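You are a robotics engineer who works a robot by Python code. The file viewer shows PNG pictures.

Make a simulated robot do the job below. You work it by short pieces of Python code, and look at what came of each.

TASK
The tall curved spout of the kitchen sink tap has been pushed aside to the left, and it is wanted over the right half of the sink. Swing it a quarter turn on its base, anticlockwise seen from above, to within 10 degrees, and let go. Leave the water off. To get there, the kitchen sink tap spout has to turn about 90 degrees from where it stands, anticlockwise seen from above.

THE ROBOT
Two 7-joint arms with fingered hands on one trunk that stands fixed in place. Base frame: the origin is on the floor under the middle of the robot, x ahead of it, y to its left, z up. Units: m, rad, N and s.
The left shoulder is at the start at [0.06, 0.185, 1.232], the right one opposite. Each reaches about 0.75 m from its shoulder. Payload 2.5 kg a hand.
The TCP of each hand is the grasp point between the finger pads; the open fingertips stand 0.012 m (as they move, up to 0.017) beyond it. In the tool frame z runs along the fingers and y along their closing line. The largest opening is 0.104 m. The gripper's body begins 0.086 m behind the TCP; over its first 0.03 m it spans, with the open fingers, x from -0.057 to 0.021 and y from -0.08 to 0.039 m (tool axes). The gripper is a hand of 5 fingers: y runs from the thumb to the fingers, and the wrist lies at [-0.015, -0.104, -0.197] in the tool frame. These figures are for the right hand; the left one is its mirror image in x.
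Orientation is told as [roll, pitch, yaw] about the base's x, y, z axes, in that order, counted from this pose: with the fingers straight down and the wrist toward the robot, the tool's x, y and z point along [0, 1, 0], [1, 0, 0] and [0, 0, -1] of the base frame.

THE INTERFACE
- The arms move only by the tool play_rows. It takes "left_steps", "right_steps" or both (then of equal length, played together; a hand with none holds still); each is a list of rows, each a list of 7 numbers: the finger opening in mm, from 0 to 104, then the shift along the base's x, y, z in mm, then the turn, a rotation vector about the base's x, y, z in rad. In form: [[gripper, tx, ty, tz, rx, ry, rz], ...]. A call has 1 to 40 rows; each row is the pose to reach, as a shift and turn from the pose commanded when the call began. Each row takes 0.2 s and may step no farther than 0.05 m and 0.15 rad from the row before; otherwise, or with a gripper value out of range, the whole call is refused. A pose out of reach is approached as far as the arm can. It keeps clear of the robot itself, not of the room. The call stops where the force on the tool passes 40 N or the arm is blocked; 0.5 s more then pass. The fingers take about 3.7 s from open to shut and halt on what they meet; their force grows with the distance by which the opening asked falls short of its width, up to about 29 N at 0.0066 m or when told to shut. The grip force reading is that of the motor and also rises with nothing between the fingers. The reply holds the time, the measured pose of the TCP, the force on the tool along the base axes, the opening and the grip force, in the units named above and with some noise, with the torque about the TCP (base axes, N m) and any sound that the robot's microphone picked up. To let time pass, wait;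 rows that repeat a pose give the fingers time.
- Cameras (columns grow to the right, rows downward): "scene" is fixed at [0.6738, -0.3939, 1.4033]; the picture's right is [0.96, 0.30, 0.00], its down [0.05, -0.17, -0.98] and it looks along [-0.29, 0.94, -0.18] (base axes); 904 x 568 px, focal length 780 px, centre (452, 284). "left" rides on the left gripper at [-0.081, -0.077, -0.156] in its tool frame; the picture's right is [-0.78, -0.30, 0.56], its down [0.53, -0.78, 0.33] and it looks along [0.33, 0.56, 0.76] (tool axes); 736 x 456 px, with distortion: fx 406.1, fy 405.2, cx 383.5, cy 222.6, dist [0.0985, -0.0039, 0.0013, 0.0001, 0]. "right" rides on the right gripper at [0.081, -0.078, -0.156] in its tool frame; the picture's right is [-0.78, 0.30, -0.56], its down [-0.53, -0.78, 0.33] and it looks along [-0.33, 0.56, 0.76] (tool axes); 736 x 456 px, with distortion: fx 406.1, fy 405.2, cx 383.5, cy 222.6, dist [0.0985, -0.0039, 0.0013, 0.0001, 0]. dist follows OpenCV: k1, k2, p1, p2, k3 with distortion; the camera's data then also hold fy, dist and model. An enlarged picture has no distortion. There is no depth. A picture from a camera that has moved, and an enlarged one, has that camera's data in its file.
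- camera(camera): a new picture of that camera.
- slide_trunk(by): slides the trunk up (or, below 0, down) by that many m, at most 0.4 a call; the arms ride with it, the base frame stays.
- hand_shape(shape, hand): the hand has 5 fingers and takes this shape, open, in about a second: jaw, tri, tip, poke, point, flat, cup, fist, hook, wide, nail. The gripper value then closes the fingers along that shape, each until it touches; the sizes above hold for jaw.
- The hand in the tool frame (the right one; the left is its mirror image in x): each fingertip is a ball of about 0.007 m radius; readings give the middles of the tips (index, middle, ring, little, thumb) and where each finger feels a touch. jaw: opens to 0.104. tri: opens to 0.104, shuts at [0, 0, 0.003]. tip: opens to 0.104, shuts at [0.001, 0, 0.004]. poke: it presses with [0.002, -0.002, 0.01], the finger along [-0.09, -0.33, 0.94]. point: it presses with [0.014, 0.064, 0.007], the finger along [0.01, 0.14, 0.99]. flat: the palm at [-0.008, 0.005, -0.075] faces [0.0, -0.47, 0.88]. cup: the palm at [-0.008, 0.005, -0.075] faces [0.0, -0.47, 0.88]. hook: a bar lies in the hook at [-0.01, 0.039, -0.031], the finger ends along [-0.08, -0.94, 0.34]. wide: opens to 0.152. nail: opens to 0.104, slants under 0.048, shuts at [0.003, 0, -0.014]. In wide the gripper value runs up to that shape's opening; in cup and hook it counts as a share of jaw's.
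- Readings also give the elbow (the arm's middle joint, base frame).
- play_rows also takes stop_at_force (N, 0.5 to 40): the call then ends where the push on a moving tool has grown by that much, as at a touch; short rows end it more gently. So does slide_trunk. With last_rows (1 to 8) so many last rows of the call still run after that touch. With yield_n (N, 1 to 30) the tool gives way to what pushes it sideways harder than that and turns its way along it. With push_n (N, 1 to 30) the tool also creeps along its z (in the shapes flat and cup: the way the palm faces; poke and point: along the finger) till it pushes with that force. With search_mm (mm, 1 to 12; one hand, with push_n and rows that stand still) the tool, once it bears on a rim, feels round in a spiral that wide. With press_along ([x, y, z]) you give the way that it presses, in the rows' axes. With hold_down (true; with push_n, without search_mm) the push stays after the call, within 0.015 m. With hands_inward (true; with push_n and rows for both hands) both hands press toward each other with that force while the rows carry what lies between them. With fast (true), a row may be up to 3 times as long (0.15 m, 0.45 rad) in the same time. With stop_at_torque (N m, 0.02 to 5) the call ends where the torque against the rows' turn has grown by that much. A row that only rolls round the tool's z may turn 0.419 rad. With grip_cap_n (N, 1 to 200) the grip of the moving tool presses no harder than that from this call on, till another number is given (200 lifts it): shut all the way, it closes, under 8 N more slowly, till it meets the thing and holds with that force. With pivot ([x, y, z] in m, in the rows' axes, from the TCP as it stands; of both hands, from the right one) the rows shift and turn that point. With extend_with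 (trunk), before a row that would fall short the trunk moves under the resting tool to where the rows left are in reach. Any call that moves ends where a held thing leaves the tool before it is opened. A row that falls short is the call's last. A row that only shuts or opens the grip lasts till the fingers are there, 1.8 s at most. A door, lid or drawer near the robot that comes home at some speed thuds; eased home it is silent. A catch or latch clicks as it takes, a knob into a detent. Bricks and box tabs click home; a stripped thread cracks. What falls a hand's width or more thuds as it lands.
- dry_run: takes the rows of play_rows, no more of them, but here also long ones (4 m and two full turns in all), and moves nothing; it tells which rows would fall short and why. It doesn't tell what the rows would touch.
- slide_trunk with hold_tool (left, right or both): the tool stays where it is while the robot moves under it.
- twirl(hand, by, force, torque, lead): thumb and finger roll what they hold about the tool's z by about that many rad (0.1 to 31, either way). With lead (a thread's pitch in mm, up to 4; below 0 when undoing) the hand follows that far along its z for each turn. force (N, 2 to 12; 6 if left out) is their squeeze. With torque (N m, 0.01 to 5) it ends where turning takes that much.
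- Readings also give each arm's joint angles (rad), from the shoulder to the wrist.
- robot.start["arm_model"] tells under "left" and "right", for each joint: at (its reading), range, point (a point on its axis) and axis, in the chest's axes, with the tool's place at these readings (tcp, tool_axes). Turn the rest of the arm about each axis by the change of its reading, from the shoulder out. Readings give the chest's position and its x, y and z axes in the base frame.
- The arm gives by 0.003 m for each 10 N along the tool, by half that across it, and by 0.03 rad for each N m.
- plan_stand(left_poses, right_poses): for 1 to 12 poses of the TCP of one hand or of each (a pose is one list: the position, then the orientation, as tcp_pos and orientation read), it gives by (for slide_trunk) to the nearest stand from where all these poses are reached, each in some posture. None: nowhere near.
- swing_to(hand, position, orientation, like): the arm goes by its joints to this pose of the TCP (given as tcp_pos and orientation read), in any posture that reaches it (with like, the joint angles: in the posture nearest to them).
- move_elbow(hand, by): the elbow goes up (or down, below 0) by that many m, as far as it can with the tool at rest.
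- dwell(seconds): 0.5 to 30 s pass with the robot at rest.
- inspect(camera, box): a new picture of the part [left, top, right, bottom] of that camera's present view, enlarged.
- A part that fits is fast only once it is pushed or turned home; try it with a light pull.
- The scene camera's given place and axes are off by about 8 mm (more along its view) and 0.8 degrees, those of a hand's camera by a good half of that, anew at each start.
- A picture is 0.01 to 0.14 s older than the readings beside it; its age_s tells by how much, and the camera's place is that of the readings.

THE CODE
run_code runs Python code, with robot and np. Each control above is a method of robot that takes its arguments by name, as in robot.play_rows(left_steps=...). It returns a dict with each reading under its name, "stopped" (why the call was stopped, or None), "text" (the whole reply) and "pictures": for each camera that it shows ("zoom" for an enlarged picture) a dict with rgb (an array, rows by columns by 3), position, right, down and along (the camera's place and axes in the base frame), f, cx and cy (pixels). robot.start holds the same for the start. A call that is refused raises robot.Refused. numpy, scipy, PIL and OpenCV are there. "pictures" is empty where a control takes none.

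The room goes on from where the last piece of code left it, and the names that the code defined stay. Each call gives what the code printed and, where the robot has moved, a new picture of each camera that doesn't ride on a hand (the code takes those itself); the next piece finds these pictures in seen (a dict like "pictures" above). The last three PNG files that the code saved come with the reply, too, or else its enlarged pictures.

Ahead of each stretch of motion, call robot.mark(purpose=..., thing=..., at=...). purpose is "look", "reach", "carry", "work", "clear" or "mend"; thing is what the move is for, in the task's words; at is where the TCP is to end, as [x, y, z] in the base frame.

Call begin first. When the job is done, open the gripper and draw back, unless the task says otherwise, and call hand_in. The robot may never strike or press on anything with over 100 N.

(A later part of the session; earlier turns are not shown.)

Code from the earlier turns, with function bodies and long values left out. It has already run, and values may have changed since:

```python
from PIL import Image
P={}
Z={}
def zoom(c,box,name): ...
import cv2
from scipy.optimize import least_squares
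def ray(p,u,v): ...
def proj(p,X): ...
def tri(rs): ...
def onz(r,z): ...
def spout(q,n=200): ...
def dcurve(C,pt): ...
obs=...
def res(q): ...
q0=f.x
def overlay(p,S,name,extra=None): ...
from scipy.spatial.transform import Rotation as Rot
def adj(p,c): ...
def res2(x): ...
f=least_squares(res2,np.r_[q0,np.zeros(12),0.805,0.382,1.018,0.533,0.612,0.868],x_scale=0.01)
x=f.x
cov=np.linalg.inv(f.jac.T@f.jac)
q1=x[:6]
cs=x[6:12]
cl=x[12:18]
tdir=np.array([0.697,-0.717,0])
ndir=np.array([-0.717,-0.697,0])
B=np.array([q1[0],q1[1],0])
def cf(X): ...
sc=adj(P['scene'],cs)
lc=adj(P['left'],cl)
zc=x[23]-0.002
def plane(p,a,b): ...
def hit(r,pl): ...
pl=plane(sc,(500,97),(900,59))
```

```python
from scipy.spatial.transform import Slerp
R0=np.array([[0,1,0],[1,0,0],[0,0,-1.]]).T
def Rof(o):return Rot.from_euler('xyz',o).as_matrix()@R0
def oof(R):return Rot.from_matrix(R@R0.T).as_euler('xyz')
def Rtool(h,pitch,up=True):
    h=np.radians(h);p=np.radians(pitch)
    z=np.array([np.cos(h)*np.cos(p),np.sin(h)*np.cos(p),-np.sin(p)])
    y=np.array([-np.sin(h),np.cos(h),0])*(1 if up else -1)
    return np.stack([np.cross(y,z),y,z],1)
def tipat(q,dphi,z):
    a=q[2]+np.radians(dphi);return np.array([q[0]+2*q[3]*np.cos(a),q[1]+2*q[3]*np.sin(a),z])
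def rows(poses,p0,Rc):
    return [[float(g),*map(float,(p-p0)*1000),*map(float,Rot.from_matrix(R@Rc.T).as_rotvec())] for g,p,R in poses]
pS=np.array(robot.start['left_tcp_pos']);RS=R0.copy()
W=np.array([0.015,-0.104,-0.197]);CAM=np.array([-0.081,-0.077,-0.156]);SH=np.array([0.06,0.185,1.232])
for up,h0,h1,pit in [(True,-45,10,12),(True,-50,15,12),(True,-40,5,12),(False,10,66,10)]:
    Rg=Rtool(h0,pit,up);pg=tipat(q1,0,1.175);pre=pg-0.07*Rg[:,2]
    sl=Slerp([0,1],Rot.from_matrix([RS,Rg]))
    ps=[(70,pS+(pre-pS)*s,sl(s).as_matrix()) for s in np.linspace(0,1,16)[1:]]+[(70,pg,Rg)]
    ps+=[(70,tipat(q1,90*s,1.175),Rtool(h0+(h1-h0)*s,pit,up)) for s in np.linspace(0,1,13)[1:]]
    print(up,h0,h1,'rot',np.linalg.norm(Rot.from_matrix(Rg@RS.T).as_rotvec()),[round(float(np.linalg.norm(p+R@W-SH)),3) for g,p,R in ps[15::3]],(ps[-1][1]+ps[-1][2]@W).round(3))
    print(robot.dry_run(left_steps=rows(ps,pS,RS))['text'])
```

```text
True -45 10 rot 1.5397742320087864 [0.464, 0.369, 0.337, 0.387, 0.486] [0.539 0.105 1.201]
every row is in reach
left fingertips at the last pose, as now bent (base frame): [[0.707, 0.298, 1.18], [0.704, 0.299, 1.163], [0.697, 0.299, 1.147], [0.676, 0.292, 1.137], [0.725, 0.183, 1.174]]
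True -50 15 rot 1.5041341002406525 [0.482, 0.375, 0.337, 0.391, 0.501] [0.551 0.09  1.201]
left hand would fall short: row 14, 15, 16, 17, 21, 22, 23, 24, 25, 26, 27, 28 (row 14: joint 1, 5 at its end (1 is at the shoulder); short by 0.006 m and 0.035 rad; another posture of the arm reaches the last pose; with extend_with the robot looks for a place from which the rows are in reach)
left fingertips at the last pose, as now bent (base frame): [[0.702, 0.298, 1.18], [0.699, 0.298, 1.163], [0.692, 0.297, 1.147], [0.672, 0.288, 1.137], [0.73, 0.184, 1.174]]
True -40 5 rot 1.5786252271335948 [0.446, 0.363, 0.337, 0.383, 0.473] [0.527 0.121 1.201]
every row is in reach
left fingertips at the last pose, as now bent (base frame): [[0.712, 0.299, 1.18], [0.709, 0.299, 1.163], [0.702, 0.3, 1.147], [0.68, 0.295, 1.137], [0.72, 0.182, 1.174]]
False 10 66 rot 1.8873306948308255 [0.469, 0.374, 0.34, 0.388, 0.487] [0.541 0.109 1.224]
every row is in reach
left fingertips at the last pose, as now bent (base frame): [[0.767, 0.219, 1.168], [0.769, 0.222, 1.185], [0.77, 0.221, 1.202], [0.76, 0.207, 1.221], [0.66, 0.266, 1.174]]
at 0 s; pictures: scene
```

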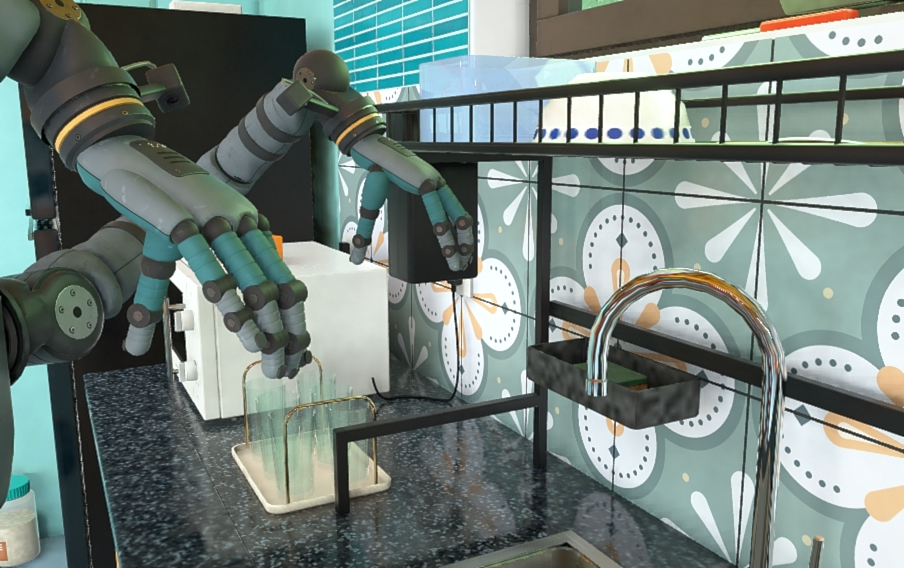

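```python
M=robot.start['arm_model']['left']
at=np.array(M['at']);rg=np.array(M['range']);pt=np.array(M['point']);ax=np.array(M['axis']);ax/=np.linalg.norm(ax,axis=1)[:,None]
Cp=np.array(robot.start['chest position']);CR=np.array(robot.start['chest axes']).T
def fk(q):
    R=CR.copy();t=Cp.copy();ps=[];as_=[]
    for i in range(7):
        ps.append(R@pt[i]+t);as_.append(R@ax[i])
        Ri=Rot.from_rotvec(ax[i]*(q[i]-at[i])).as_matrix()
        t=t+R@(pt[i]-Ri@pt[i]);R=R@Ri
    return R@np.array(M['tcp'])+t,R@np.array(M['tool_axes']).T,np.array(ps),np.array(as_)
def ik(q,p,R,k=0.0):
    q=q.copy()
    for it in range(40):
        a,Ra,ps,as_=fk(q)
        e=np.r_[p-a,0.3*Rot.from_matrix(R@Ra.T).as_rotvec()]
        J=np.r_[np.cross(as_,a-ps).T,0.3*as_.T]
        Ji=J.T@np.linalg.inv(J@J.T+1e-5*np.eye(6))
        u=(q-rg.mean(1))/(np.ptp(rg,axis=1)/2)
        q=np.clip(q+0.5*Ji@e-(np.eye(7)-Ji@J)@(u**3)*(k if it<20 else 0),rg[:,0],rg[:,1])
    return q,np.linalg.norm(e)
np.set_printoptions(suppress=True,linewidth=200)
qS=np.array(robot.start['left_joint angles'])
for up,h0,h1,pit in [(True,-40,10,12),(True,-35,10,20),(False,12,66,10)]:
  for k in(0,0.03):
    Rg=Rtool(h0,pit,up);pg=tipat(q1,0,1.175);pre=pg-0.07*Rg[:,2]
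    sl=Slerp([0,1],Rot.from_matrix([RS,Rg]))
    ps=[(70,pS+(pre-pS)*s,sl(s).as_matrix()) for s in np.linspace(0,1,16)[1:]]+[(70,pg,Rg)]
    ps+=[(70,tipat(q1,90*s,1.175),Rtool(h0+(h1-h0)*s,pit,up)) for s in np.linspace(0,1,13)[1:]]
    q=qS.copy();print(up,h0,h1,pit,k)
    for i,(g,p,R) in enumerate(ps):
        q,e=ik(q,p,R,k)
        if i%3==0:print(' ',i,q.round(2),round(e,4),'elb',fk(q)[2][3].round(2),'wr',cf(p+R@W),'cam',cf(p+R@CAM))
```

```text
True -40 10 12 0
  0 [ 0.17  1.83  0.45  1.62  1.83 -1.48  0.24] 0.0 elb [0.06 0.44 1.31] wr [-0.34   0.349  1.46 ] cam [-0.247  0.394  1.428]
  3 [ 0.21  1.64  0.43  1.53  1.76 -1.39  0.34] 0.0 elb [0.07 0.45 1.26] wr [-0.375  0.311  1.418] cam [-0.272  0.343  1.416]
  6 [ 0.23  1.45  0.46  1.46  1.68 -1.29  0.45] 0.0 elb [0.08 0.45 1.21] wr [-0.401  0.281  1.367] cam [-0.298  0.296  1.395]
  9 [ 0.23  1.29  0.48  1.39  1.64 -1.15  0.54] 0.0 elb [0.09 0.45 1.17] wr [-0.416  0.257  1.311] cam [-0.323  0.254  1.365]
  12 [ 0.25  1.15  0.46  1.31  1.62 -0.97  0.65] 0.0 elb [0.1  0.44 1.14] wr [-0.418  0.239  1.253] cam [-0.344  0.218  1.329]
  15 [ 0.47  0.99  0.17  1.27  1.46 -0.71  0.84] 0.0 elb [0.14 0.41 1.11] wr [-0.343  0.222  1.201] cam [-0.286  0.189  1.287]
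  18 [ 0.32  0.82  0.2   1.79  0.57 -0.8   1.68] 0.0 elb [0.13 0.39 1.07] wr [-0.262  0.312  1.201] cam [-0.213  0.268  1.287]
  21 [ 0.51  0.48 -0.02  1.9  -0.08 -1.11  1.93] 0.0 elb [0.19 0.31 1.03] wr [-0.157  0.372  1.201] cam [-0.119  0.318  1.287]
  24 [ 0.73  0.19 -0.23  1.63 -0.6  -1.23  2.14] 0.0 elb [0.25 0.23 1.05] wr [-0.041  0.394  1.201] cam [-0.015  0.334  1.287]
  27 [ 1.08 -0.03 -0.33  0.93 -0.93 -1.24  2.53] 0.0 elb [0.31 0.17 1.12] wr [0.075 0.379 1.201] cam [0.086 0.314 1.287]
True -40 10 12 0.03
  0 [ 0.18  1.83  0.44  1.62  1.83 -1.48  0.24] 0.0 elb [0.06 0.44 1.31] wr [-0.34   0.349  1.46 ] cam [-0.247  0.394  1.428]
  3 [ 0.26  1.65  0.38  1.53  1.77 -1.38  0.34] 0.0 elb [0.07 0.45 1.27] wr [-0.375  0.311  1.418] cam [-0.272  0.343  1.416]
  6 [ 0.31  1.43  0.41  1.46  1.65 -1.32  0.45] 0.0 elb [0.09 0.45 1.21] wr [-0.401  0.281  1.367] cam [-0.298  0.296  1.395]
  9 [ 0.29  1.25  0.47  1.39  1.58 -1.19  0.55] 0.0 elb [0.1  0.44 1.16] wr [-0.416  0.257  1.311] cam [-0.323  0.254  1.365]
  12 [ 0.33  1.09  0.49  1.31  1.52 -1.04  0.65] 0.0 elb [0.11 0.43 1.13] wr [-0.418  0.239  1.253] cam [-0.344  0.218  1.329]
  15 [ 0.51  0.89  0.29  1.27  1.33 -0.82  0.81] 0.0 elb [0.16 0.4  1.1 ] wr [-0.343  0.222  1.201] cam [-0.286  0.189  1.287]
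  18 [ 0.37  0.67  0.3   1.79  0.56 -0.89  1.5 ] 0.0 elb [0.15 0.36 1.04] wr [-0.262  0.312  1.201] cam [-0.213  0.268  1.287]
  21 [ 0.52  0.29  0.13  1.9  -0.12 -1.09  1.7 ] 0.0 elb [0.2  0.26 1.02] wr [-0.157  0.372  1.201] cam [-0.119  0.318  1.287]
  24 [ 0.71  0.01 -0.04  1.63 -0.71 -1.11  1.96] 0.0 elb [0.25 0.19 1.04] wr [-0.041  0.394  1.201] cam [-0.015  0.334  1.287]
  27 [ 1.06 -0.11 -0.16  0.93 -1.09 -1.17  2.48] 0.0 elb [0.3  0.15 1.12] wr [0.075 0.379 1.201] cam [0.086 0.314 1.287]
True -35 10 20 0
  0 [ 0.17  1.84  0.45  1.62  1.82 -1.48  0.25] 0.0 elb [0.06 0.44 1.31] wr [-0.338  0.352  1.461] cam [-0.245  0.395  1.428]
  3 [ 0.21  1.67  0.43  1.57  1.73 -1.39  0.39] 0.0 elb [0.07 0.45 1.27] wr [-0.367  0.319  1.423] cam [-0.263  0.348  1.417]
  6 [ 0.24  1.48  0.45  1.52  1.61 -1.3   0.53] 0.0 elb [0.08 0.45 1.22] wr [-0.387  0.294  1.38 ] cam [-0.282  0.304  1.401]
  9 [ 0.23  1.33  0.48  1.49  1.5  -1.17  0.69] 0.0 elb [0.09 0.45 1.18] wr [-0.398  0.274  1.332] cam [-0.301  0.265  1.378]
  12 [ 0.23  1.2   0.46  1.45  1.41 -1.    0.87] 0.0 elb [0.1  0.44 1.15] wr [-0.398  0.258  1.283] cam [-0.317  0.23   1.35 ]
  15 [ 0.49  1.06  0.09  1.38  1.18 -0.76  1.13] 0.0 elb [0.14 0.42 1.13] wr [-0.326  0.237  1.228] cam [-0.261  0.197  1.304]
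  18 [ 0.42  0.9   0.08  1.82  0.49 -0.99  1.78] 0.0 elb [0.14 0.4  1.09] wr [-0.246  0.32   1.228] cam [-0.19   0.268  1.304]
  21 [ 0.64  0.63 -0.2   1.89 -0.02 -1.32  2.01] 0.0 elb [0.21 0.34 1.07] wr [-0.144  0.373  1.228] cam [-0.099  0.312  1.304]
  24 [ 0.88  0.34 -0.43  1.59 -0.4  -1.46  2.17] 0.0 elb [0.27 0.27 1.08] wr [-0.032  0.392  1.228] cam [-0.     0.323  1.304]
  27 [ 1.19  0.05 -0.53  0.88 -0.63 -1.39  2.46] 0.0 elb [0.32 0.19 1.15] wr [0.078 0.374 1.228] cam [0.096 0.3   1.304]
True -35 10 20 0.03
  0 [ 0.18  1.84  0.44  1.62  1.83 -1.48  0.25] 0.0 elb [0.06 0.44 1.31] wr [-0.338  0.352  1.461] cam [-0.245  0.395  1.428]
  3 [ 0.26  1.68  0.37  1.57  1.74 -1.38  0.39] 0.0 elb [0.07 0.45 1.27] wr [-0.367  0.319  1.423] cam [-0.263  0.348  1.417]
  6 [ 0.32  1.47  0.39  1.52  1.59 -1.32  0.54] 0.0 elb [0.08 0.45 1.22] wr [-0.387  0.294  1.38 ] cam [-0.282  0.304  1.401]
  9 [ 0.28  1.3   0.46  1.49  1.47 -1.2   0.69] 0.0 elb [0.09 0.45 1.18] wr [-0.398  0.274  1.332] cam [-0.301  0.265  1.378]
  12 [ 0.27  1.17  0.47  1.45  1.37 -1.03  0.86] 0.0 elb [0.1  0.44 1.14] wr [-0.398  0.258  1.283] cam [-0.317  0.23   1.35 ]
  15 [ 0.5   1.    0.15  1.38  1.14 -0.81  1.1 ] 0.0 elb [0.14 0.41 1.12] wr [-0.326  0.237  1.228] cam [-0.261  0.197  1.304]
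  18 [ 0.44  0.8   0.15  1.82  0.47 -1.04  1.67] 0.0 elb [0.16 0.38 1.07] wr [-0.246  0.32   1.228] cam [-0.19   0.268  1.304]
  21 [ 0.61  0.44 -0.04  1.89 -0.1  -1.31  1.81] 0.0 elb [0.22 0.3  1.04] wr [-0.144  0.373  1.228] cam [-0.099  0.312  1.304]
  24 [ 0.81  0.11 -0.17  1.59 -0.59 -1.34  1.95] 0.0 elb [0.27 0.21 1.06] wr [-0.032  0.392  1.228] cam [-0.     0.323  1.304]
  27 [ 1.14 -0.08 -0.22  0.88 -0.91 -1.29  2.35] 0.0 elb [0.31 0.16 1.14] wr [0.078 0.374 1.228] cam [0.096 0.3   1.304]
False 12 66 10 0
  0 [ 0.19  1.83  0.46  1.7   1.77 -1.47  0.14] 0.0 elb [0.06 0.44 1.31] wr [-0.327  0.367  1.46 ] cam [-0.244  0.417  1.413]
  3 [ 0.27  1.6   0.45  1.84  1.53 -1.39 -0.14] 0.0 elb [0.07 0.45 1.25] wr [-0.332  0.371  1.418] cam [-0.262  0.421  1.353]
  6 [ 0.27  1.3   0.54  1.91  1.34 -1.35 -0.55] 0.0 elb [0.09 0.45 1.18] wr [-0.344  0.362  1.368] cam [-0.287  0.405  1.288]
  9 [ 0.2   1.09  0.62  1.88  1.36 -1.22 -1.09] 0.0 elb [0.1  0.43 1.12] wr [-0.36   0.338  1.316] cam [-0.314  0.367  1.223]
  12 [ 0.22  0.97  0.61  1.71  1.55 -1.14 -1.75] 0.0 elb [0.11 0.41 1.1 ] wr [-0.376  0.299  1.266] cam [-0.338  0.307  1.166]
  15 [ 0.67  0.91  0.23  1.14  1.68 -1.15 -2.4 ] 0.0 elb [0.18 0.4  1.12] wr [-0.349  0.205  1.224] cam [-0.313  0.2    1.122]
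  18 [ 0.4   0.86  0.19  1.73  1.16 -0.82 -1.69] 0.0 elb [0.15 0.39 1.08] wr [-0.269  0.3    1.224] cam [-0.235  0.286  1.122]
  21 [ 0.58  0.55 -0.03  1.89  0.36 -0.99 -1.21] 0.0 elb [0.2  0.33 1.05] wr [-0.163  0.363  1.224] cam [-0.134  0.342  1.122]
  24 [ 0.79  0.21 -0.22  1.63 -0.25 -1.05 -1.  ] 0.0 elb [0.26 0.24 1.06] wr [-0.045  0.389  1.224] cam [-0.021  0.361  1.122]
  27 [ 1.12 -0.03 -0.29  0.93 -0.75 -0.96 -0.58] 0.0 elb [0.31 0.17 1.13] wr [0.073 0.375 1.224] cam [0.09  0.343 1.122]
False 12 66 10 0.03
  0 [ 0.2   1.84  0.44  1.7   1.78 -1.46  0.13] 0.0 elb [0.06 0.44 1.31] wr [-0.327  0.367  1.46 ] cam [-0.244  0.417  1.413]
  3 [ 0.35  1.61  0.37  1.84  1.54 -1.39 -0.14] 0.0 elb [0.07 0.45 1.25] wr [-0.332  0.371  1.418] cam [-0.262  0.421  1.353]
  6 [ 0.27  1.3   0.54  1.91  1.34 -1.35 -0.55] 0.0 elb [0.09 0.45 1.18] wr [-0.344  0.362  1.368] cam [-0.287  0.405  1.288]
  9 [ 0.15  1.13  0.64  1.88  1.38 -1.17 -1.09] 0.0 elb [0.09 0.43 1.13] wr [-0.36   0.338  1.316] cam [-0.314  0.367  1.223]
  12 [ 0.17  1.    0.61  1.71  1.58 -1.09 -1.75] 0.0 elb [0.1  0.42 1.1 ] wr [-0.376  0.299  1.266] cam [-0.338  0.307  1.166]
  15 [ 0.68  0.9   0.25  1.14  1.67 -1.16 -2.4 ] 0.0 elb [0.18 0.4  1.12] wr [-0.349  0.205  1.224] cam [-0.313  0.2    1.122]
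  18 [ 0.4   0.86  0.19  1.73  1.16 -0.81 -1.69] 0.0 elb [0.14 0.39 1.08] wr [-0.269  0.3    1.224] cam [-0.235  0.286  1.122]
  21 [ 0.58  0.63 -0.1   1.89  0.36 -0.96 -1.12] 0.0 elb [0.2  0.34 1.06] wr [-0.163  0.363  1.224] cam [-0.134  0.342  1.122]
  24 [ 0.82  0.33 -0.35  1.63 -0.2  -1.08 -0.85] 0.0 elb [0.26 0.27 1.07] wr [-0.045  0.389  1.224] cam [-0.021  0.361  1.122]
  27 [ 1.16  0.06 -0.52  0.93 -0.58 -1.03 -0.47] 0.0 elb [0.31 0.19 1.14] wr [0.073 0.375 1.224] cam [0.09  0.343 1.122]
at 0 s; pictures: none, as the robot has not moved
```

```python
SPH=[((0.015,-0.104,-0.197),0.05),((0.015,-0.06,-0.137),0.045),((0.015,-0.01,-0.09),0.045),((0.0,0.04,-0.065),0.02),((0.04,0.04,-0.07),0.02),((0.0,0.055,-0.025),0.013),((0.044,0.05,-0.03),0.012),((0.029,0.045,0),0.008),(CAM,0.035)]
def boxd(c,lo,hi):return np.linalg.norm(np.maximum(np.maximum(np.array(lo)-c,c-np.array(hi)),0))
OB={'rack':([-0.6,-0.1,1.378],[0.7,0.25,1.46]),'caddy':([-0.38,-0.05,1.05],[-0.135,0.06,1.118]),'holder':([-0.62,0.05,1.19],[-0.475,0.23,1.45]),'bar':([-0.5,-0.1,1.1],[0.6,-0.025,1.19])}
def clear(ps):
    return {n:[round(min(boxd(cf(p+R@np.array(c)),*b)-r for c,r in SPH),3) for g,p,R in ps] for n,b in OB.items()}
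def bez(Pn,s):
    Pn=[np.array(p,float) for p in Pn]
    while len(Pn)>1:Pn=[a+(b-a)*s for a,b in zip(Pn[:-1],Pn[1:])]
    return Pn[0]
def ease(n,a=0.25,b=0.25):
    t=np.linspace(0,1,2001);v=np.minimum(1,np.minimum(t/a if a else 9,(1-t)/b if b else 9))*np.ones_like(t)
    s=np.r_[0,np.cumsum((v[1:]+v[:-1])/2)];s/=s[-1]
    return np.interp(np.arange(1,n+1)/n,t,s)
H0,H1,PIT,ZG=-40,10,12,1.175
Rg=Rtool(H0,PIT);pg=tipat(q1,0,ZG);pre=pg-0.055*Rg[:,2]-0.012*Rg[:,1]
sl=Slerp([0,1],Rot.from_matrix([RS,Rg]))
ctrl=[pS,pS+np.array([0.015,0.01,-0.07]),pre+np.array([-0.06,-0.015,0]),pre]
app=[(104-34*s,bez(ctrl,s),sl(s).as_matrix()) for s in ease(16)]
print(pre,clear([(0,pS,RS)]))
for n,v in clear(app+[(0,pg,Rg)]).items():print(n,np.array(v))
sw=[(70,tipat(q1,92*s,ZG),Rtool(H0+(H1-H0)*s,PIT)) for s in np.linspace(0,1,13)]
print(robot.dry_run(left_steps=rows(app+sw,pS,RS))['text'])
rr=np.array(rows(app,pS,RS));print(np.linalg.norm(np.diff(rr[:,1:4],axis=0),axis=1).max(),np.linalg.norm(np.diff(rr[:,4:],axis=0),axis=1).max())
```

```text
[0.52798619 0.49330388 1.18643514] {'rack': [np.float64(0.003)], 'caddy': [np.float64(0.236)], 'holder': [np.float64(0.15)], 'bar': [np.float64(0.27)]}
rack [0.004 0.004 0.006 0.013 0.015 0.018 0.013 0.016 0.01  0.006 0.013 0.024 0.033 0.04  0.044 0.045 0.056]
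caddy [0.234 0.228 0.217 0.202 0.183 0.163 0.141 0.12  0.099 0.08  0.062 0.046 0.034 0.026 0.022 0.022 0.008]
holder [0.148 0.141 0.13  0.113 0.094 0.076 0.059 0.044 0.031 0.021 0.016 0.015 0.02  0.025 0.029 0.031 0.082]
bar [0.268 0.264 0.255 0.241 0.224 0.207 0.188 0.171 0.153 0.137 0.121 0.106 0.091 0.082 0.077 0.076 0.059]
every row is in reach
left fingertips at the last pose, as now bent (base frame): [[0.713, 0.297, 1.18], [0.71, 0.297, 1.163], [0.703, 0.297, 1.147], [0.682, 0.29, 1.137], [0.731, 0.181, 1.174]]
19.831581217088086 0.1315521022611332
at 0 s; pictures: scene
```

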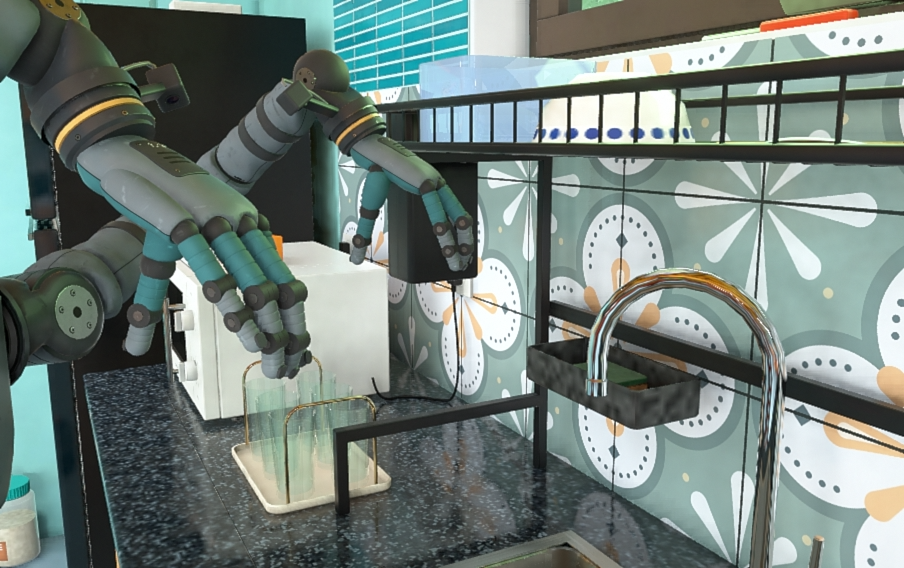

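```python
H0,H1,PIT,ZG=-34,12,12,1.18
Rg=Rtool(H0,PIT);pg=tipat(q1,0,ZG);pre=pg-0.05*Rg[:,2]-0.012*Rg[:,1]
sl=Slerp([0,1],Rot.from_matrix([RS,Rg]))
ctrl=[pS,pS+np.array([0.0,-0.005,-0.10]),pre+np.array([-0.065,-0.05,-0.015]),pre]
app=[(104-38*s,bez(ctrl,s),sl(s).as_matrix()) for s in ease(16)]
print(pre)
for n,v in clear(app+[(0,pg,Rg)]).items():print(n,np.array(v))
sw=[(66,tipat(q1,92*s,ZG),Rtool(H0+(H1-H0)*s,PIT)) for s in np.linspace(0,1,13)]
print(robot.dry_run(left_steps=rows(app+sw,pS,RS))['text'])
rr=np.array(rows(app,pS,RS));print(np.linalg.norm(np.diff(rr[:,1:4],axis=0),axis=1).max(),np.linalg.norm(np.diff(rr[:,4:],axis=0),axis=1).max())
S=spout(q1)
print([round(min(np.linalg.norm(S-(p+R@np.array(c)),axis=1).min() for c in [(-0.006,g/2000+0.007,0.004),(0.03,g/2000+0.007,0),(0,-g/2000-0.007,0.003)])-0.019,3) for g,p,R in app])
```

```text
[0.52965502 0.48531586 1.19039558]
rack [0.004 0.008 0.015 0.028 0.037 0.044 0.047 0.051 0.042 0.032 0.028 0.029 0.034 0.038 0.04  0.041 0.051]
caddy [0.234 0.228 0.218 0.205 0.186 0.167 0.148 0.129 0.111 0.092 0.073 0.057 0.043 0.034 0.03  0.029 0.013]
holder [0.148 0.143 0.135 0.124 0.112 0.099 0.089 0.078 0.067 0.06  0.054 0.051 0.051 0.053 0.055 0.056 0.096]
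bar [0.269 0.265 0.258 0.248 0.235 0.222 0.208 0.192 0.177 0.16  0.143 0.122 0.105 0.093 0.086 0.084 0.062]
every row is in reach
left fingertips at the last pose, as now bent (base frame): [[0.711, 0.297, 1.185], [0.708, 0.297, 1.168], [0.701, 0.297, 1.152], [0.68, 0.289, 1.142], [0.733, 0.182, 1.179]]
21.427486288902866 0.1357621469128513
[np.float64(0.156), np.float64(0.153), np.float64(0.148), np.float64(0.141), np.float64(0.131), np.float64(0.121), np.float64(0.109), np.float64(0.093), np.float64(0.077), np.float64(0.061), np.float64(0.047), np.float64(0.036), np.float64(0.032), np.float64(0.033), np.float64(0.035), np.float64(0.036)]
at 0 s; pictures: scene
```

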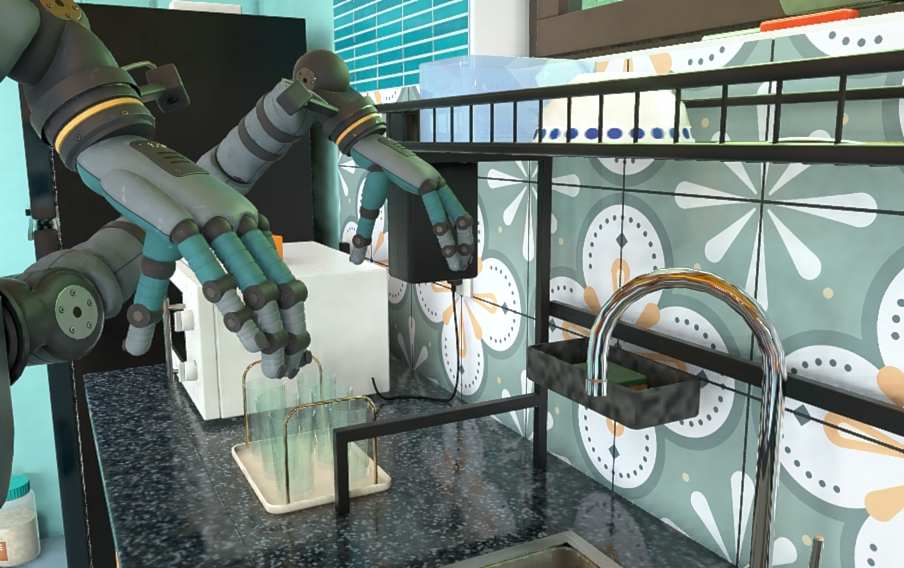

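```python
cmd={'p':pS.copy(),'R':RS.copy()}
def go(ps,**kw):
    r=robot.play_rows(left_steps=rows(ps,cmd['p'],cmd['R']),**kw)
    if r['stopped'] is None: cmd['p']=ps[-1][1].copy();cmd['R']=ps[-1][2].copy()
    else: cmd['p']=np.array(r['left_tcp_pos']);cmd['R']=Rof(r['left_orientation'])
    print('\n'.join(l for l in r['text'].split('\n') if not l.startswith('right_') or 'tcp' in l or 'wrist_force' in l))
    print('stopped',r['stopped'],'aim',ps[-1][1].round(4),oof(ps[-1][2]).round(3))
    return r
def snap(c,name):
    p=robot.camera(camera=c)['pictures'][c];Z[name]=p;Image.fromarray(p['rgb']).save(name+'.png');return p
robot.mark(purpose='reach',thing='kitchen sink tap spout',at=[float(v) for v in pg])
r=go(app)
p=snap('left','l5')
overlay(p,spout(q1),'o1.png')
```

```text
t: 4.2
left_tcp_pos: [0.5292, 0.4846, 1.1903]
left_orientation: [-1.361, 0.0, 0.975]
left_wrist_force: [0.5, 0.5, -0.3]
left_moment: [0.02, -0.03, 0.02]
left_width: 0.0659
left_grasp_force: 0.0
left_shape: jaw
left_fingertips: [[-0.0055, 0.0398, 0.0041], [0.0108, 0.0407, 0.0036], [0.027, 0.0412, 0.0], [0.0432, 0.0432, -0.0127], [-0.0004, -0.0416, 0.0031]]
left_joint angles: [0.469, 0.665, 0.695, 1.552, 0.995, -1.131, 0.878]
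left_elbow: [0.1652, 0.3614, 1.054]
right_tcp_pos: [0.3825, 0.0112, 1.2719]
right_wrist_force: [0.5, -0.5, -0.3]
left joints allow a turn about the tool's z of: [1.396, -1.745]
trunk travel left (down, up): [-0.787, 0.063]
chest position: [0.004, 0.0027, 1.2318]
chest axes: [[1.0, 0.0, -0.0032], [0.0, 1.0, -0.002], [0.0032, 0.002, 1.0]]
stopped None aim [0.5297 0.4853 1.1904] [-1.361  0.     0.977]
at 4 s; pictures: scene, l5.png, o1.png
```

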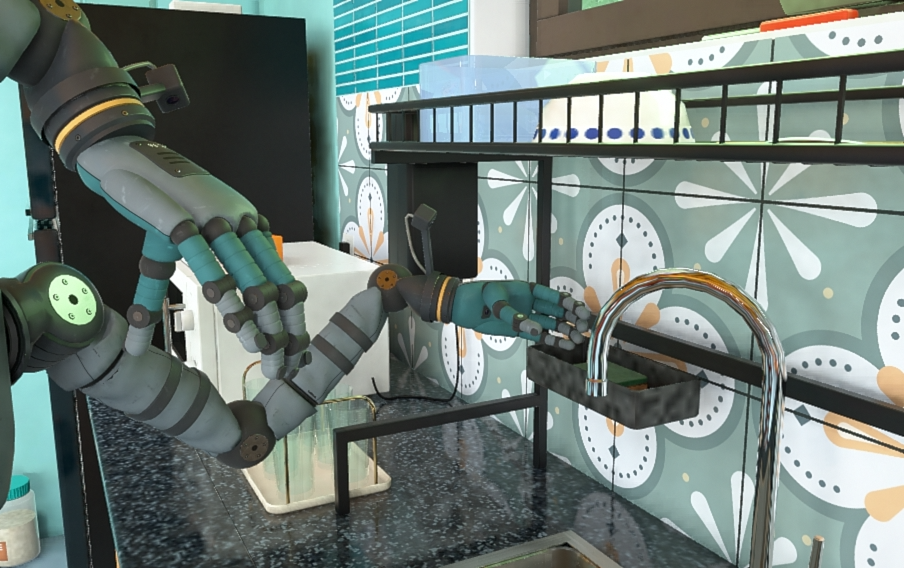

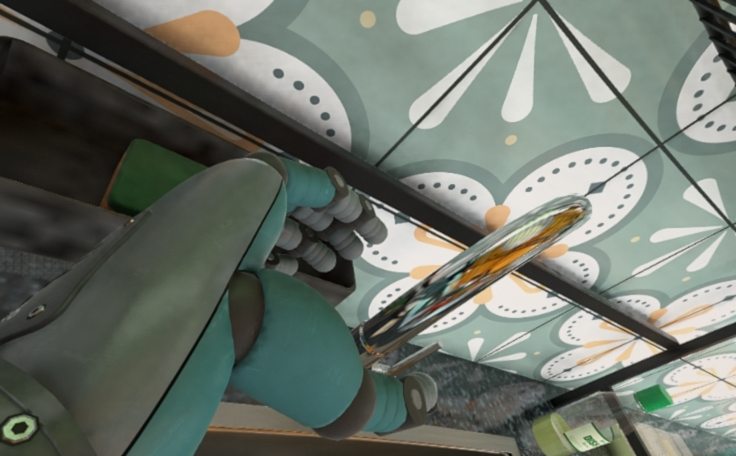

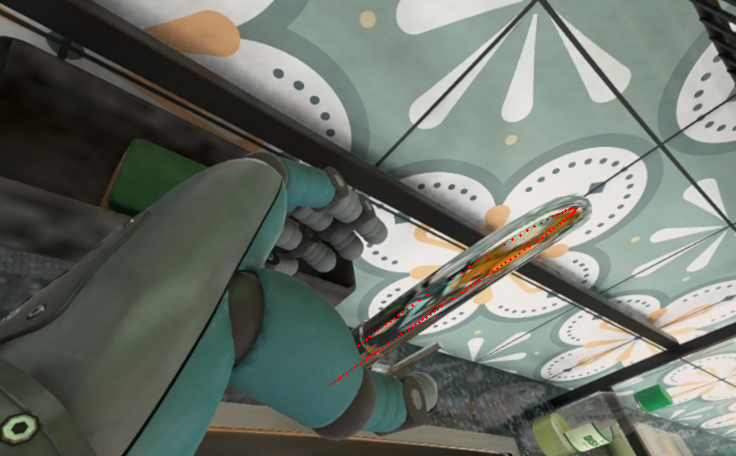

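```python
rpre=r
zoom('left',[330,180,610,390],'l6')
zoom('scene',[470,260,650,410],'s7')
Rm=Rof(r['left_orientation']);tips=np.array(r['left_tcp_pos'])+np.array(r['left_fingertips'])@Rm.T
print(proj(Z['s7'],tips).round(0),proj(adj(Z['s7'],cs),tips).round(0),proj(Z['l6'],tips).round(0))
```

```text
l6 (454, 736, 3) {'position': array([0.3721, 0.497 , 1.3012]), 'right': array([ 0.4158, -0.6417,  0.6444]), 'down': array([-0.2583, -0.7627, -0.593 ]), 'along': array([ 0.8721,  0.0801, -0.4829]), 'f': 890.6, 'cx': 185.2, 'cy': 93.4, 'age_s': 0.032}
s7 (568, 904, 3) {'position': array([ 0.6738, -0.3939,  1.4033]), 'right': array([0.9552, 0.2961, 0.    ]), 'down': array([ 0.054 , -0.1741, -0.9833]), 'along': array([-0.2912,  0.9392, -0.1823]), 'f': 2954.7, 'cx': 43.0, 'cy': 90.9, 'age_s': 0.045}
[[542. 220.]
 [533. 266.]
 [516. 308.]
 [483. 337.]
 [351. 273.]] [[550. 206.]
 [541. 253.]
 [525. 295.]
 [492. 324.]
 [359. 260.]] [[171. 102.]
 [117. 134.]
 [ 59. 162.]
 [-26. 175.]
 [271. 451.]]
at 4 s; pictures: l6.png, s7.png
```

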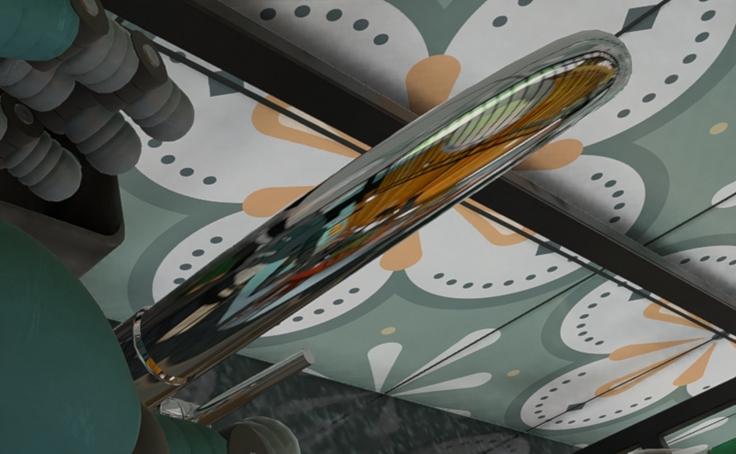

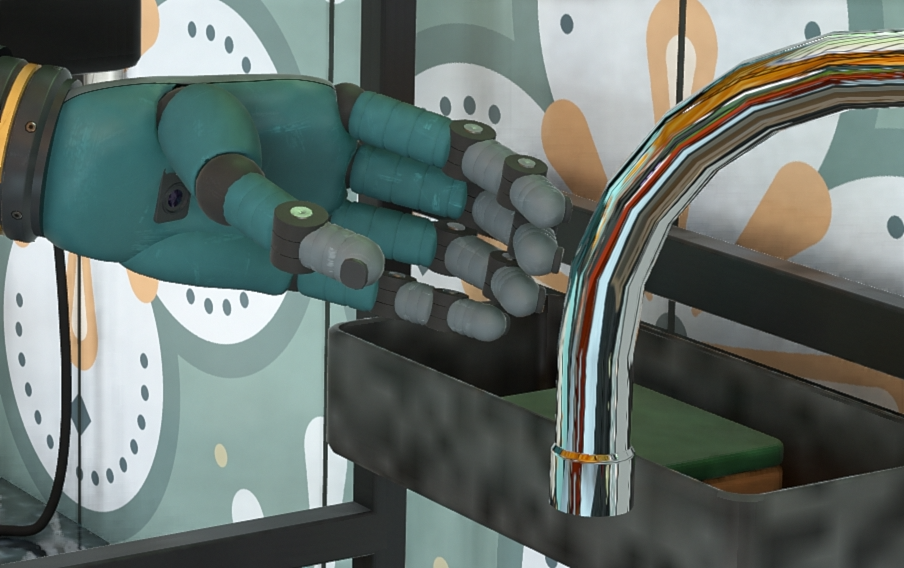

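```python
def adjc(p,c):
    A=np.stack([p['right'],p['down'],p['along']],1)
    return adj(p,np.r_[A@c[:3],A@c[3:]])
def raydist(p,uv,S):
    o,d=ray(p,*uv);return np.linalg.norm(np.cross(S-o,d),axis=1).min()
sil={'l6':[(152,307),(265,224),(340,171),(420,117),(500,69),(560,40),(600,31),(631,55),(620,90),(540,147),(450,210),(300,310),(235,353)],
 's2':[(94,440),(167,440),(96,360),(171,360),(440,46),(440,121),(733,560),(815,560)],'s3':[(382,560),(459,560)]}
def res3(x):
    q=x[:6];cs=x[6:12];cl=x[12:18];lev=x[18:21];cor=x[21:24];rt=x[24]
    S=spout(q,400);r=[]
    cam=lambda n:(adj(Z[n],cs) if n[0]=='s' else adjc(Z[n],cl))
    for n,pts in obs.items():
        p=cam(n);C=proj(p,S)
        r+=[dcurve(C,np.array(pt_,float))/p['f']*600 for pt_ in pts]
    for n,pts in sil.items():
        p=cam(n);r+=[(raydist(p,uv,S)-rt)*1500 for uv in pts]
    L=[('s2',S[-1],(129,508)),('s3',lev,(617,468)),('l2',lev,(255,62)),('l6',lev,(308,357)),('s1',cor,(328,503)),('l0',cor,(389,325)),('l2',[q[0],q[1],cor[2]+0.002],(366,355)),
       ('s7',tips[0],(546,207)),('s7',tips[1],(538,255)),('s7',tips[2],(521,297)),('s7',tips[3],(487,323)),('s7',tips[4],(359,263))]
    for n,X,uv in L:
        p=cam(n);r+=list((proj(p,np.array(X))[0]-np.array(uv))/p['f']*700)
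    for X,uv in [(tips[0],(166,113)),(tips[1],(114,149)),(tips[2],(56,176))]:
        p=cam('l6');r+=list((proj(p,np.array(X))[0]-np.array(uv))/p['f']*180)
    r+=list(cs[:3]/0.006)+list(cs[3:]/0.009)+list(cl[:3]/0.0035)+list(cl[3:]/0.005)
    return r
Z['l0']=P['left']
f=least_squares(res3,np.r_[x[:12],np.zeros(6),x[18:24],0.0115],x_scale=0.01);x3=f.x
cov=np.linalg.inv(f.jac.T@f.jac)
print(x3.round(4),np.degrees(x3[2]),np.round(f.fun,1),np.sqrt(np.diag(cov)).round(4),sep='\n')
q2=x3[:6];cs=x3[6:12];cl=x3[12:18]
print('tip',spout(q2)[-1])
overlay(adjc(Z['l6'],cl),spout(q2),'o1.png')
```

```text
[ 0.7602  0.4253  2.9124  0.0938  1.1624  1.114  -0.0001 -0.0032  0.0008 -0.0049  0.0048 -0.0002 -0.0007 -0.0026  0.0001  0.001   0.0048 -0.0043  0.8062  0.3794  1.0165  0.5327  0.6067  0.8656
  0.0109]
166.86877101580083
[-0.1 -0.2 -0.5 -0.1 -0.   0.   0.5  0.1 -0.7 -0.8 -0.6 -0.4 -0.1  0.3 -0.9 -0.   0.   0.3  0.4  0.1 -0.6  0.5  1.6  0.9  1.  -2.  -0.5  1.2  1.4 -0.6 -2.1 -0.6  1.2 -0.7 -1.  -0.6  0.2  0.4  0.1
  0.7  0.1 -0.9 -1.   0.2  0.2  0.   0.6  0.3  0.6  1.   0.3 -0.6 -0.8 -0.3  0.5  0.3 -0.1 -0.   0.1  0.1  0.1  0.5  0.4 -0.1 -0.1  0.3 -0.1  0.   0.2 -0.5  0.2  0.1  0.1 -0.3  0.2 -0.3  0.4  0.4
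 -0.5 -0.4  0.7  0.2  0.3 -0.7  0.2 -0.6 -0.  -0.5  0.1 -0.5  0.5 -0.  -0.2 -0.7  0.   0.2  1.  -0.9]
[0.0014 0.0008 0.0033 0.0005 0.0007 0.0015 0.0041 0.005  0.0039 0.0044 0.0024 0.0044 0.0009 0.0007 0.0019 0.0017 0.0022 0.0024 0.0018 0.0011 0.0012 0.0012 0.0016 0.002  0.0002]
tip [0.57744692 0.46796332 1.11397222]
at 4 s; pictures: o1.png
```

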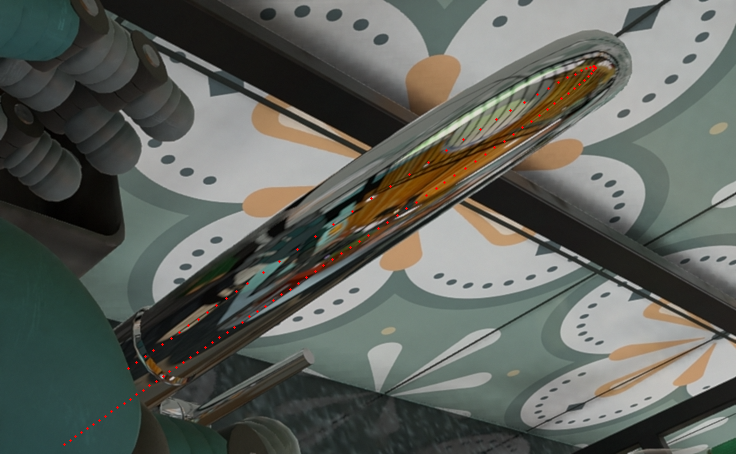

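```python
ZG=1.177
qg=q2.copy();qg[3]-=0.0004
Rg=Rtool(H0,PIT);pg=tipat(qg,0,ZG)-0.001*Rg[:,2]
ps=[(66-18*s,bez([cmd['p'],pg-0.03*Rg[:,2],pg],s),Rg) for s in ease(6,0.3,0.4)]
ps+=[(0,pg,Rg)]
robot.mark(purpose='reach',thing='kitchen sink tap spout',at=[float(v) for v in pg])
r=go(ps,grip_cap_n=10)
snap('left','l7');zoom('scene',[500,260,680,410],'s8');
```

```text
t: 7.8
left_tcp_pos: [0.5771, 0.4677, 1.1762]
left_orientation: [-1.361, -0.004, 0.973]
left_wrist_force: [-0.9, -1.2, -0.5]
left_moment: [0.06, -0.03, 0.0]
left_width: 0.0187
left_grasp_force: 9.9
left_shape: jaw
left_fingertips: [[-0.006, 0.0158, 0.0036], [0.0111, 0.0154, 0.004], [0.0267, 0.0134, -0.0007], [0.0433, 0.0123, -0.012], [-0.0004, -0.0183, 0.0025]]
left_touch: [[-0.0058, 0.0112, 0.003], [0.0096, 0.01, 0.0042], [0.0278, 0.0082, 0.0025], -, [-0.0003, -0.0127, 0.0027]]
left_joint angles: [0.579, 0.618, 0.555, 1.429, 0.922, -1.019, 0.855]
left_elbow: [0.1934, 0.3477, 1.0626]
right_tcp_pos: [0.3825, 0.0111, 1.272]
right_wrist_force: [-0.8, 0.0, -0.8]
left joints allow a turn about the tool's z of: [1.222, -1.571]
trunk travel left (down, up): [-0.787, 0.063]
chest position: [0.0042, 0.0024, 1.2318]
chest axes: [[1.0, -0.0001, -0.0033], [0.0001, 1.0, -0.0017], [0.0033, 0.0017, 1.0]]
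stopped None aim [0.5774 0.4683 1.1772] [-1.361  0.     0.977]
s8 (568, 904, 3) {'position': array([ 0.6738, -0.3939,  1.4033]), 'right': array([0.9552, 0.2961, 0.    ]), 'down': array([ 0.054 , -0.1741, -0.9833]), 'along': array([-0.2912,  0.9392, -0.1823]), 'f': 2954.7, 'cx': -70.6, 'cy': 90.9, 'age_s': 0.045}
at 8 s; pictures: scene, l7.png, s8.png
```

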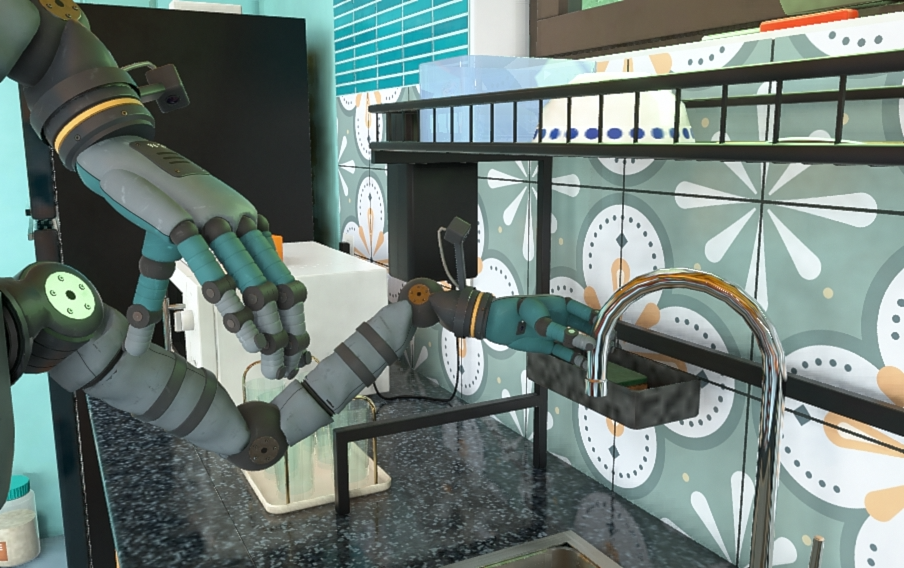

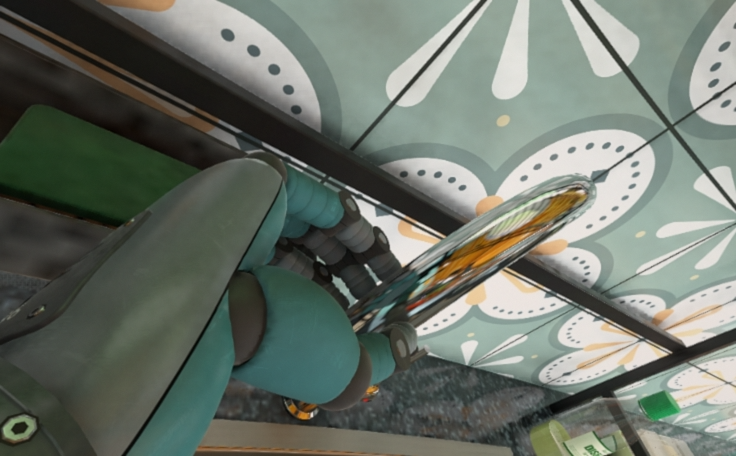

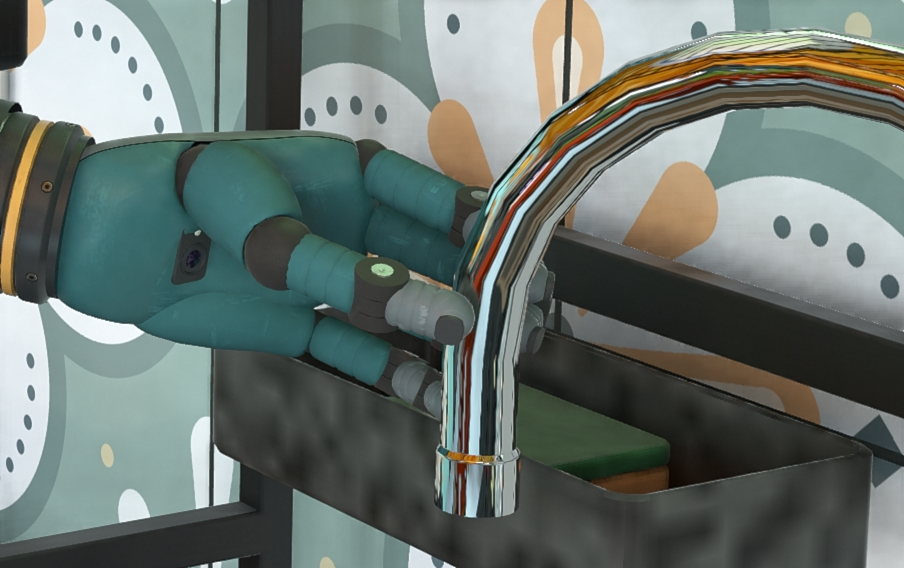

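```python
off=np.array([0,-0.0008,0.002])
c0=cmd['p']+cmd['R']@off
Bx=np.array([q2[0],q2[1],0])
def swing_pose(deg):
    c=Bx+Rot.from_euler('z',deg,degrees=True).apply(c0-Bx)
    R=Rtool(H0+(H1-H0)*deg/90,PIT)
    return (0,c-R@off,R)
ps=[swing_pose(90.5*s) for s in ease(28,0.2,0.25)]
d=robot.dry_run(left_steps=rows(ps,cmd['p'],cmd['R']))['text'];print(d)
if d.startswith('every row'):
    robot.mark(purpose='work',thing='kitchen sink tap spout',at=[float(v) for v in ps[-1][1]])
    r=go(ps)
    qe=q2.copy();qe[2]+=np.pi/2
    p=snap('left','l8');overlay(adjc(p,cl),spout(qe),'l8.png')
    p=zoom('scene',[560,240,904,568],'s9');overlay(adj(p,cs),spout(qe),'s9.png')
```

```text
every row is in reach
left fingertips at the last pose, as now bent (base frame): [[0.72, 0.259, 1.182], [0.716, 0.258, 1.165], [0.71, 0.254, 1.151], [0.695, 0.251, 1.137], [0.725, 0.226, 1.176]]
t: 13.4
left_tcp_pos: [0.7179, 0.2403, 1.1782]
left_orientation: [-1.362, 0.002, 1.787]
left_wrist_force: [-1.1, -1.5, 1.1]
left_moment: [-0.02, 0.03, 0.06]
left_width: 0.0177
left_grasp_force: 10.3
left_shape: jaw
left_fingertips: [[-0.006, 0.0158, 0.0036], [0.0114, 0.0137, 0.0035], [0.0276, 0.0122, 0.0], [0.0417, 0.0119, -0.012], [-0.0004, -0.0183, 0.0025]]
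left_touch: [[-0.0075, 0.0111, 0.0029], [0.0092, 0.0085, 0.0038], [0.0278, 0.0068, 0.003], -, [-0.0003, -0.0135, 0.0028]]
left_joint angles: [1.147, 0.028, -0.522, 0.869, -0.792, -1.344, 2.621]
left_elbow: [0.3128, 0.1832, 1.1383]
right_tcp_pos: [0.3829, 0.0082, 1.2714]
right_wrist_force: [-0.9, -0.2, 1.1]
left joints allow a turn about the tool's z of: [3.316, -3.84]
trunk travel left (down, up): [-0.787, 0.063]
chest position: [0.0048, -0.0002, 1.232]
chest axes: [[1.0, -0.0001, -0.0037], [0.0001, 1.0, 0.0006], [0.0037, -0.0006, 1.0]]
stopped None aim [0.7185 0.2437 1.1772] [-1.361  0.     1.785]
s9 (568, 904, 3) {'position': array([ 0.6738, -0.3939,  1.4033]), 'right': array([0.9552, 0.2961, 0.    ]), 'down': array([ 0.054 , -0.1741, -0.9833]), 'along': array([-0.2912,  0.9392, -0.1823]), 'f': 1351.2, 'cx': 121.3, 'cy': 76.2, 'age_s': 0.023}
at 13 s; pictures: scene, l8.png, s9.png
```

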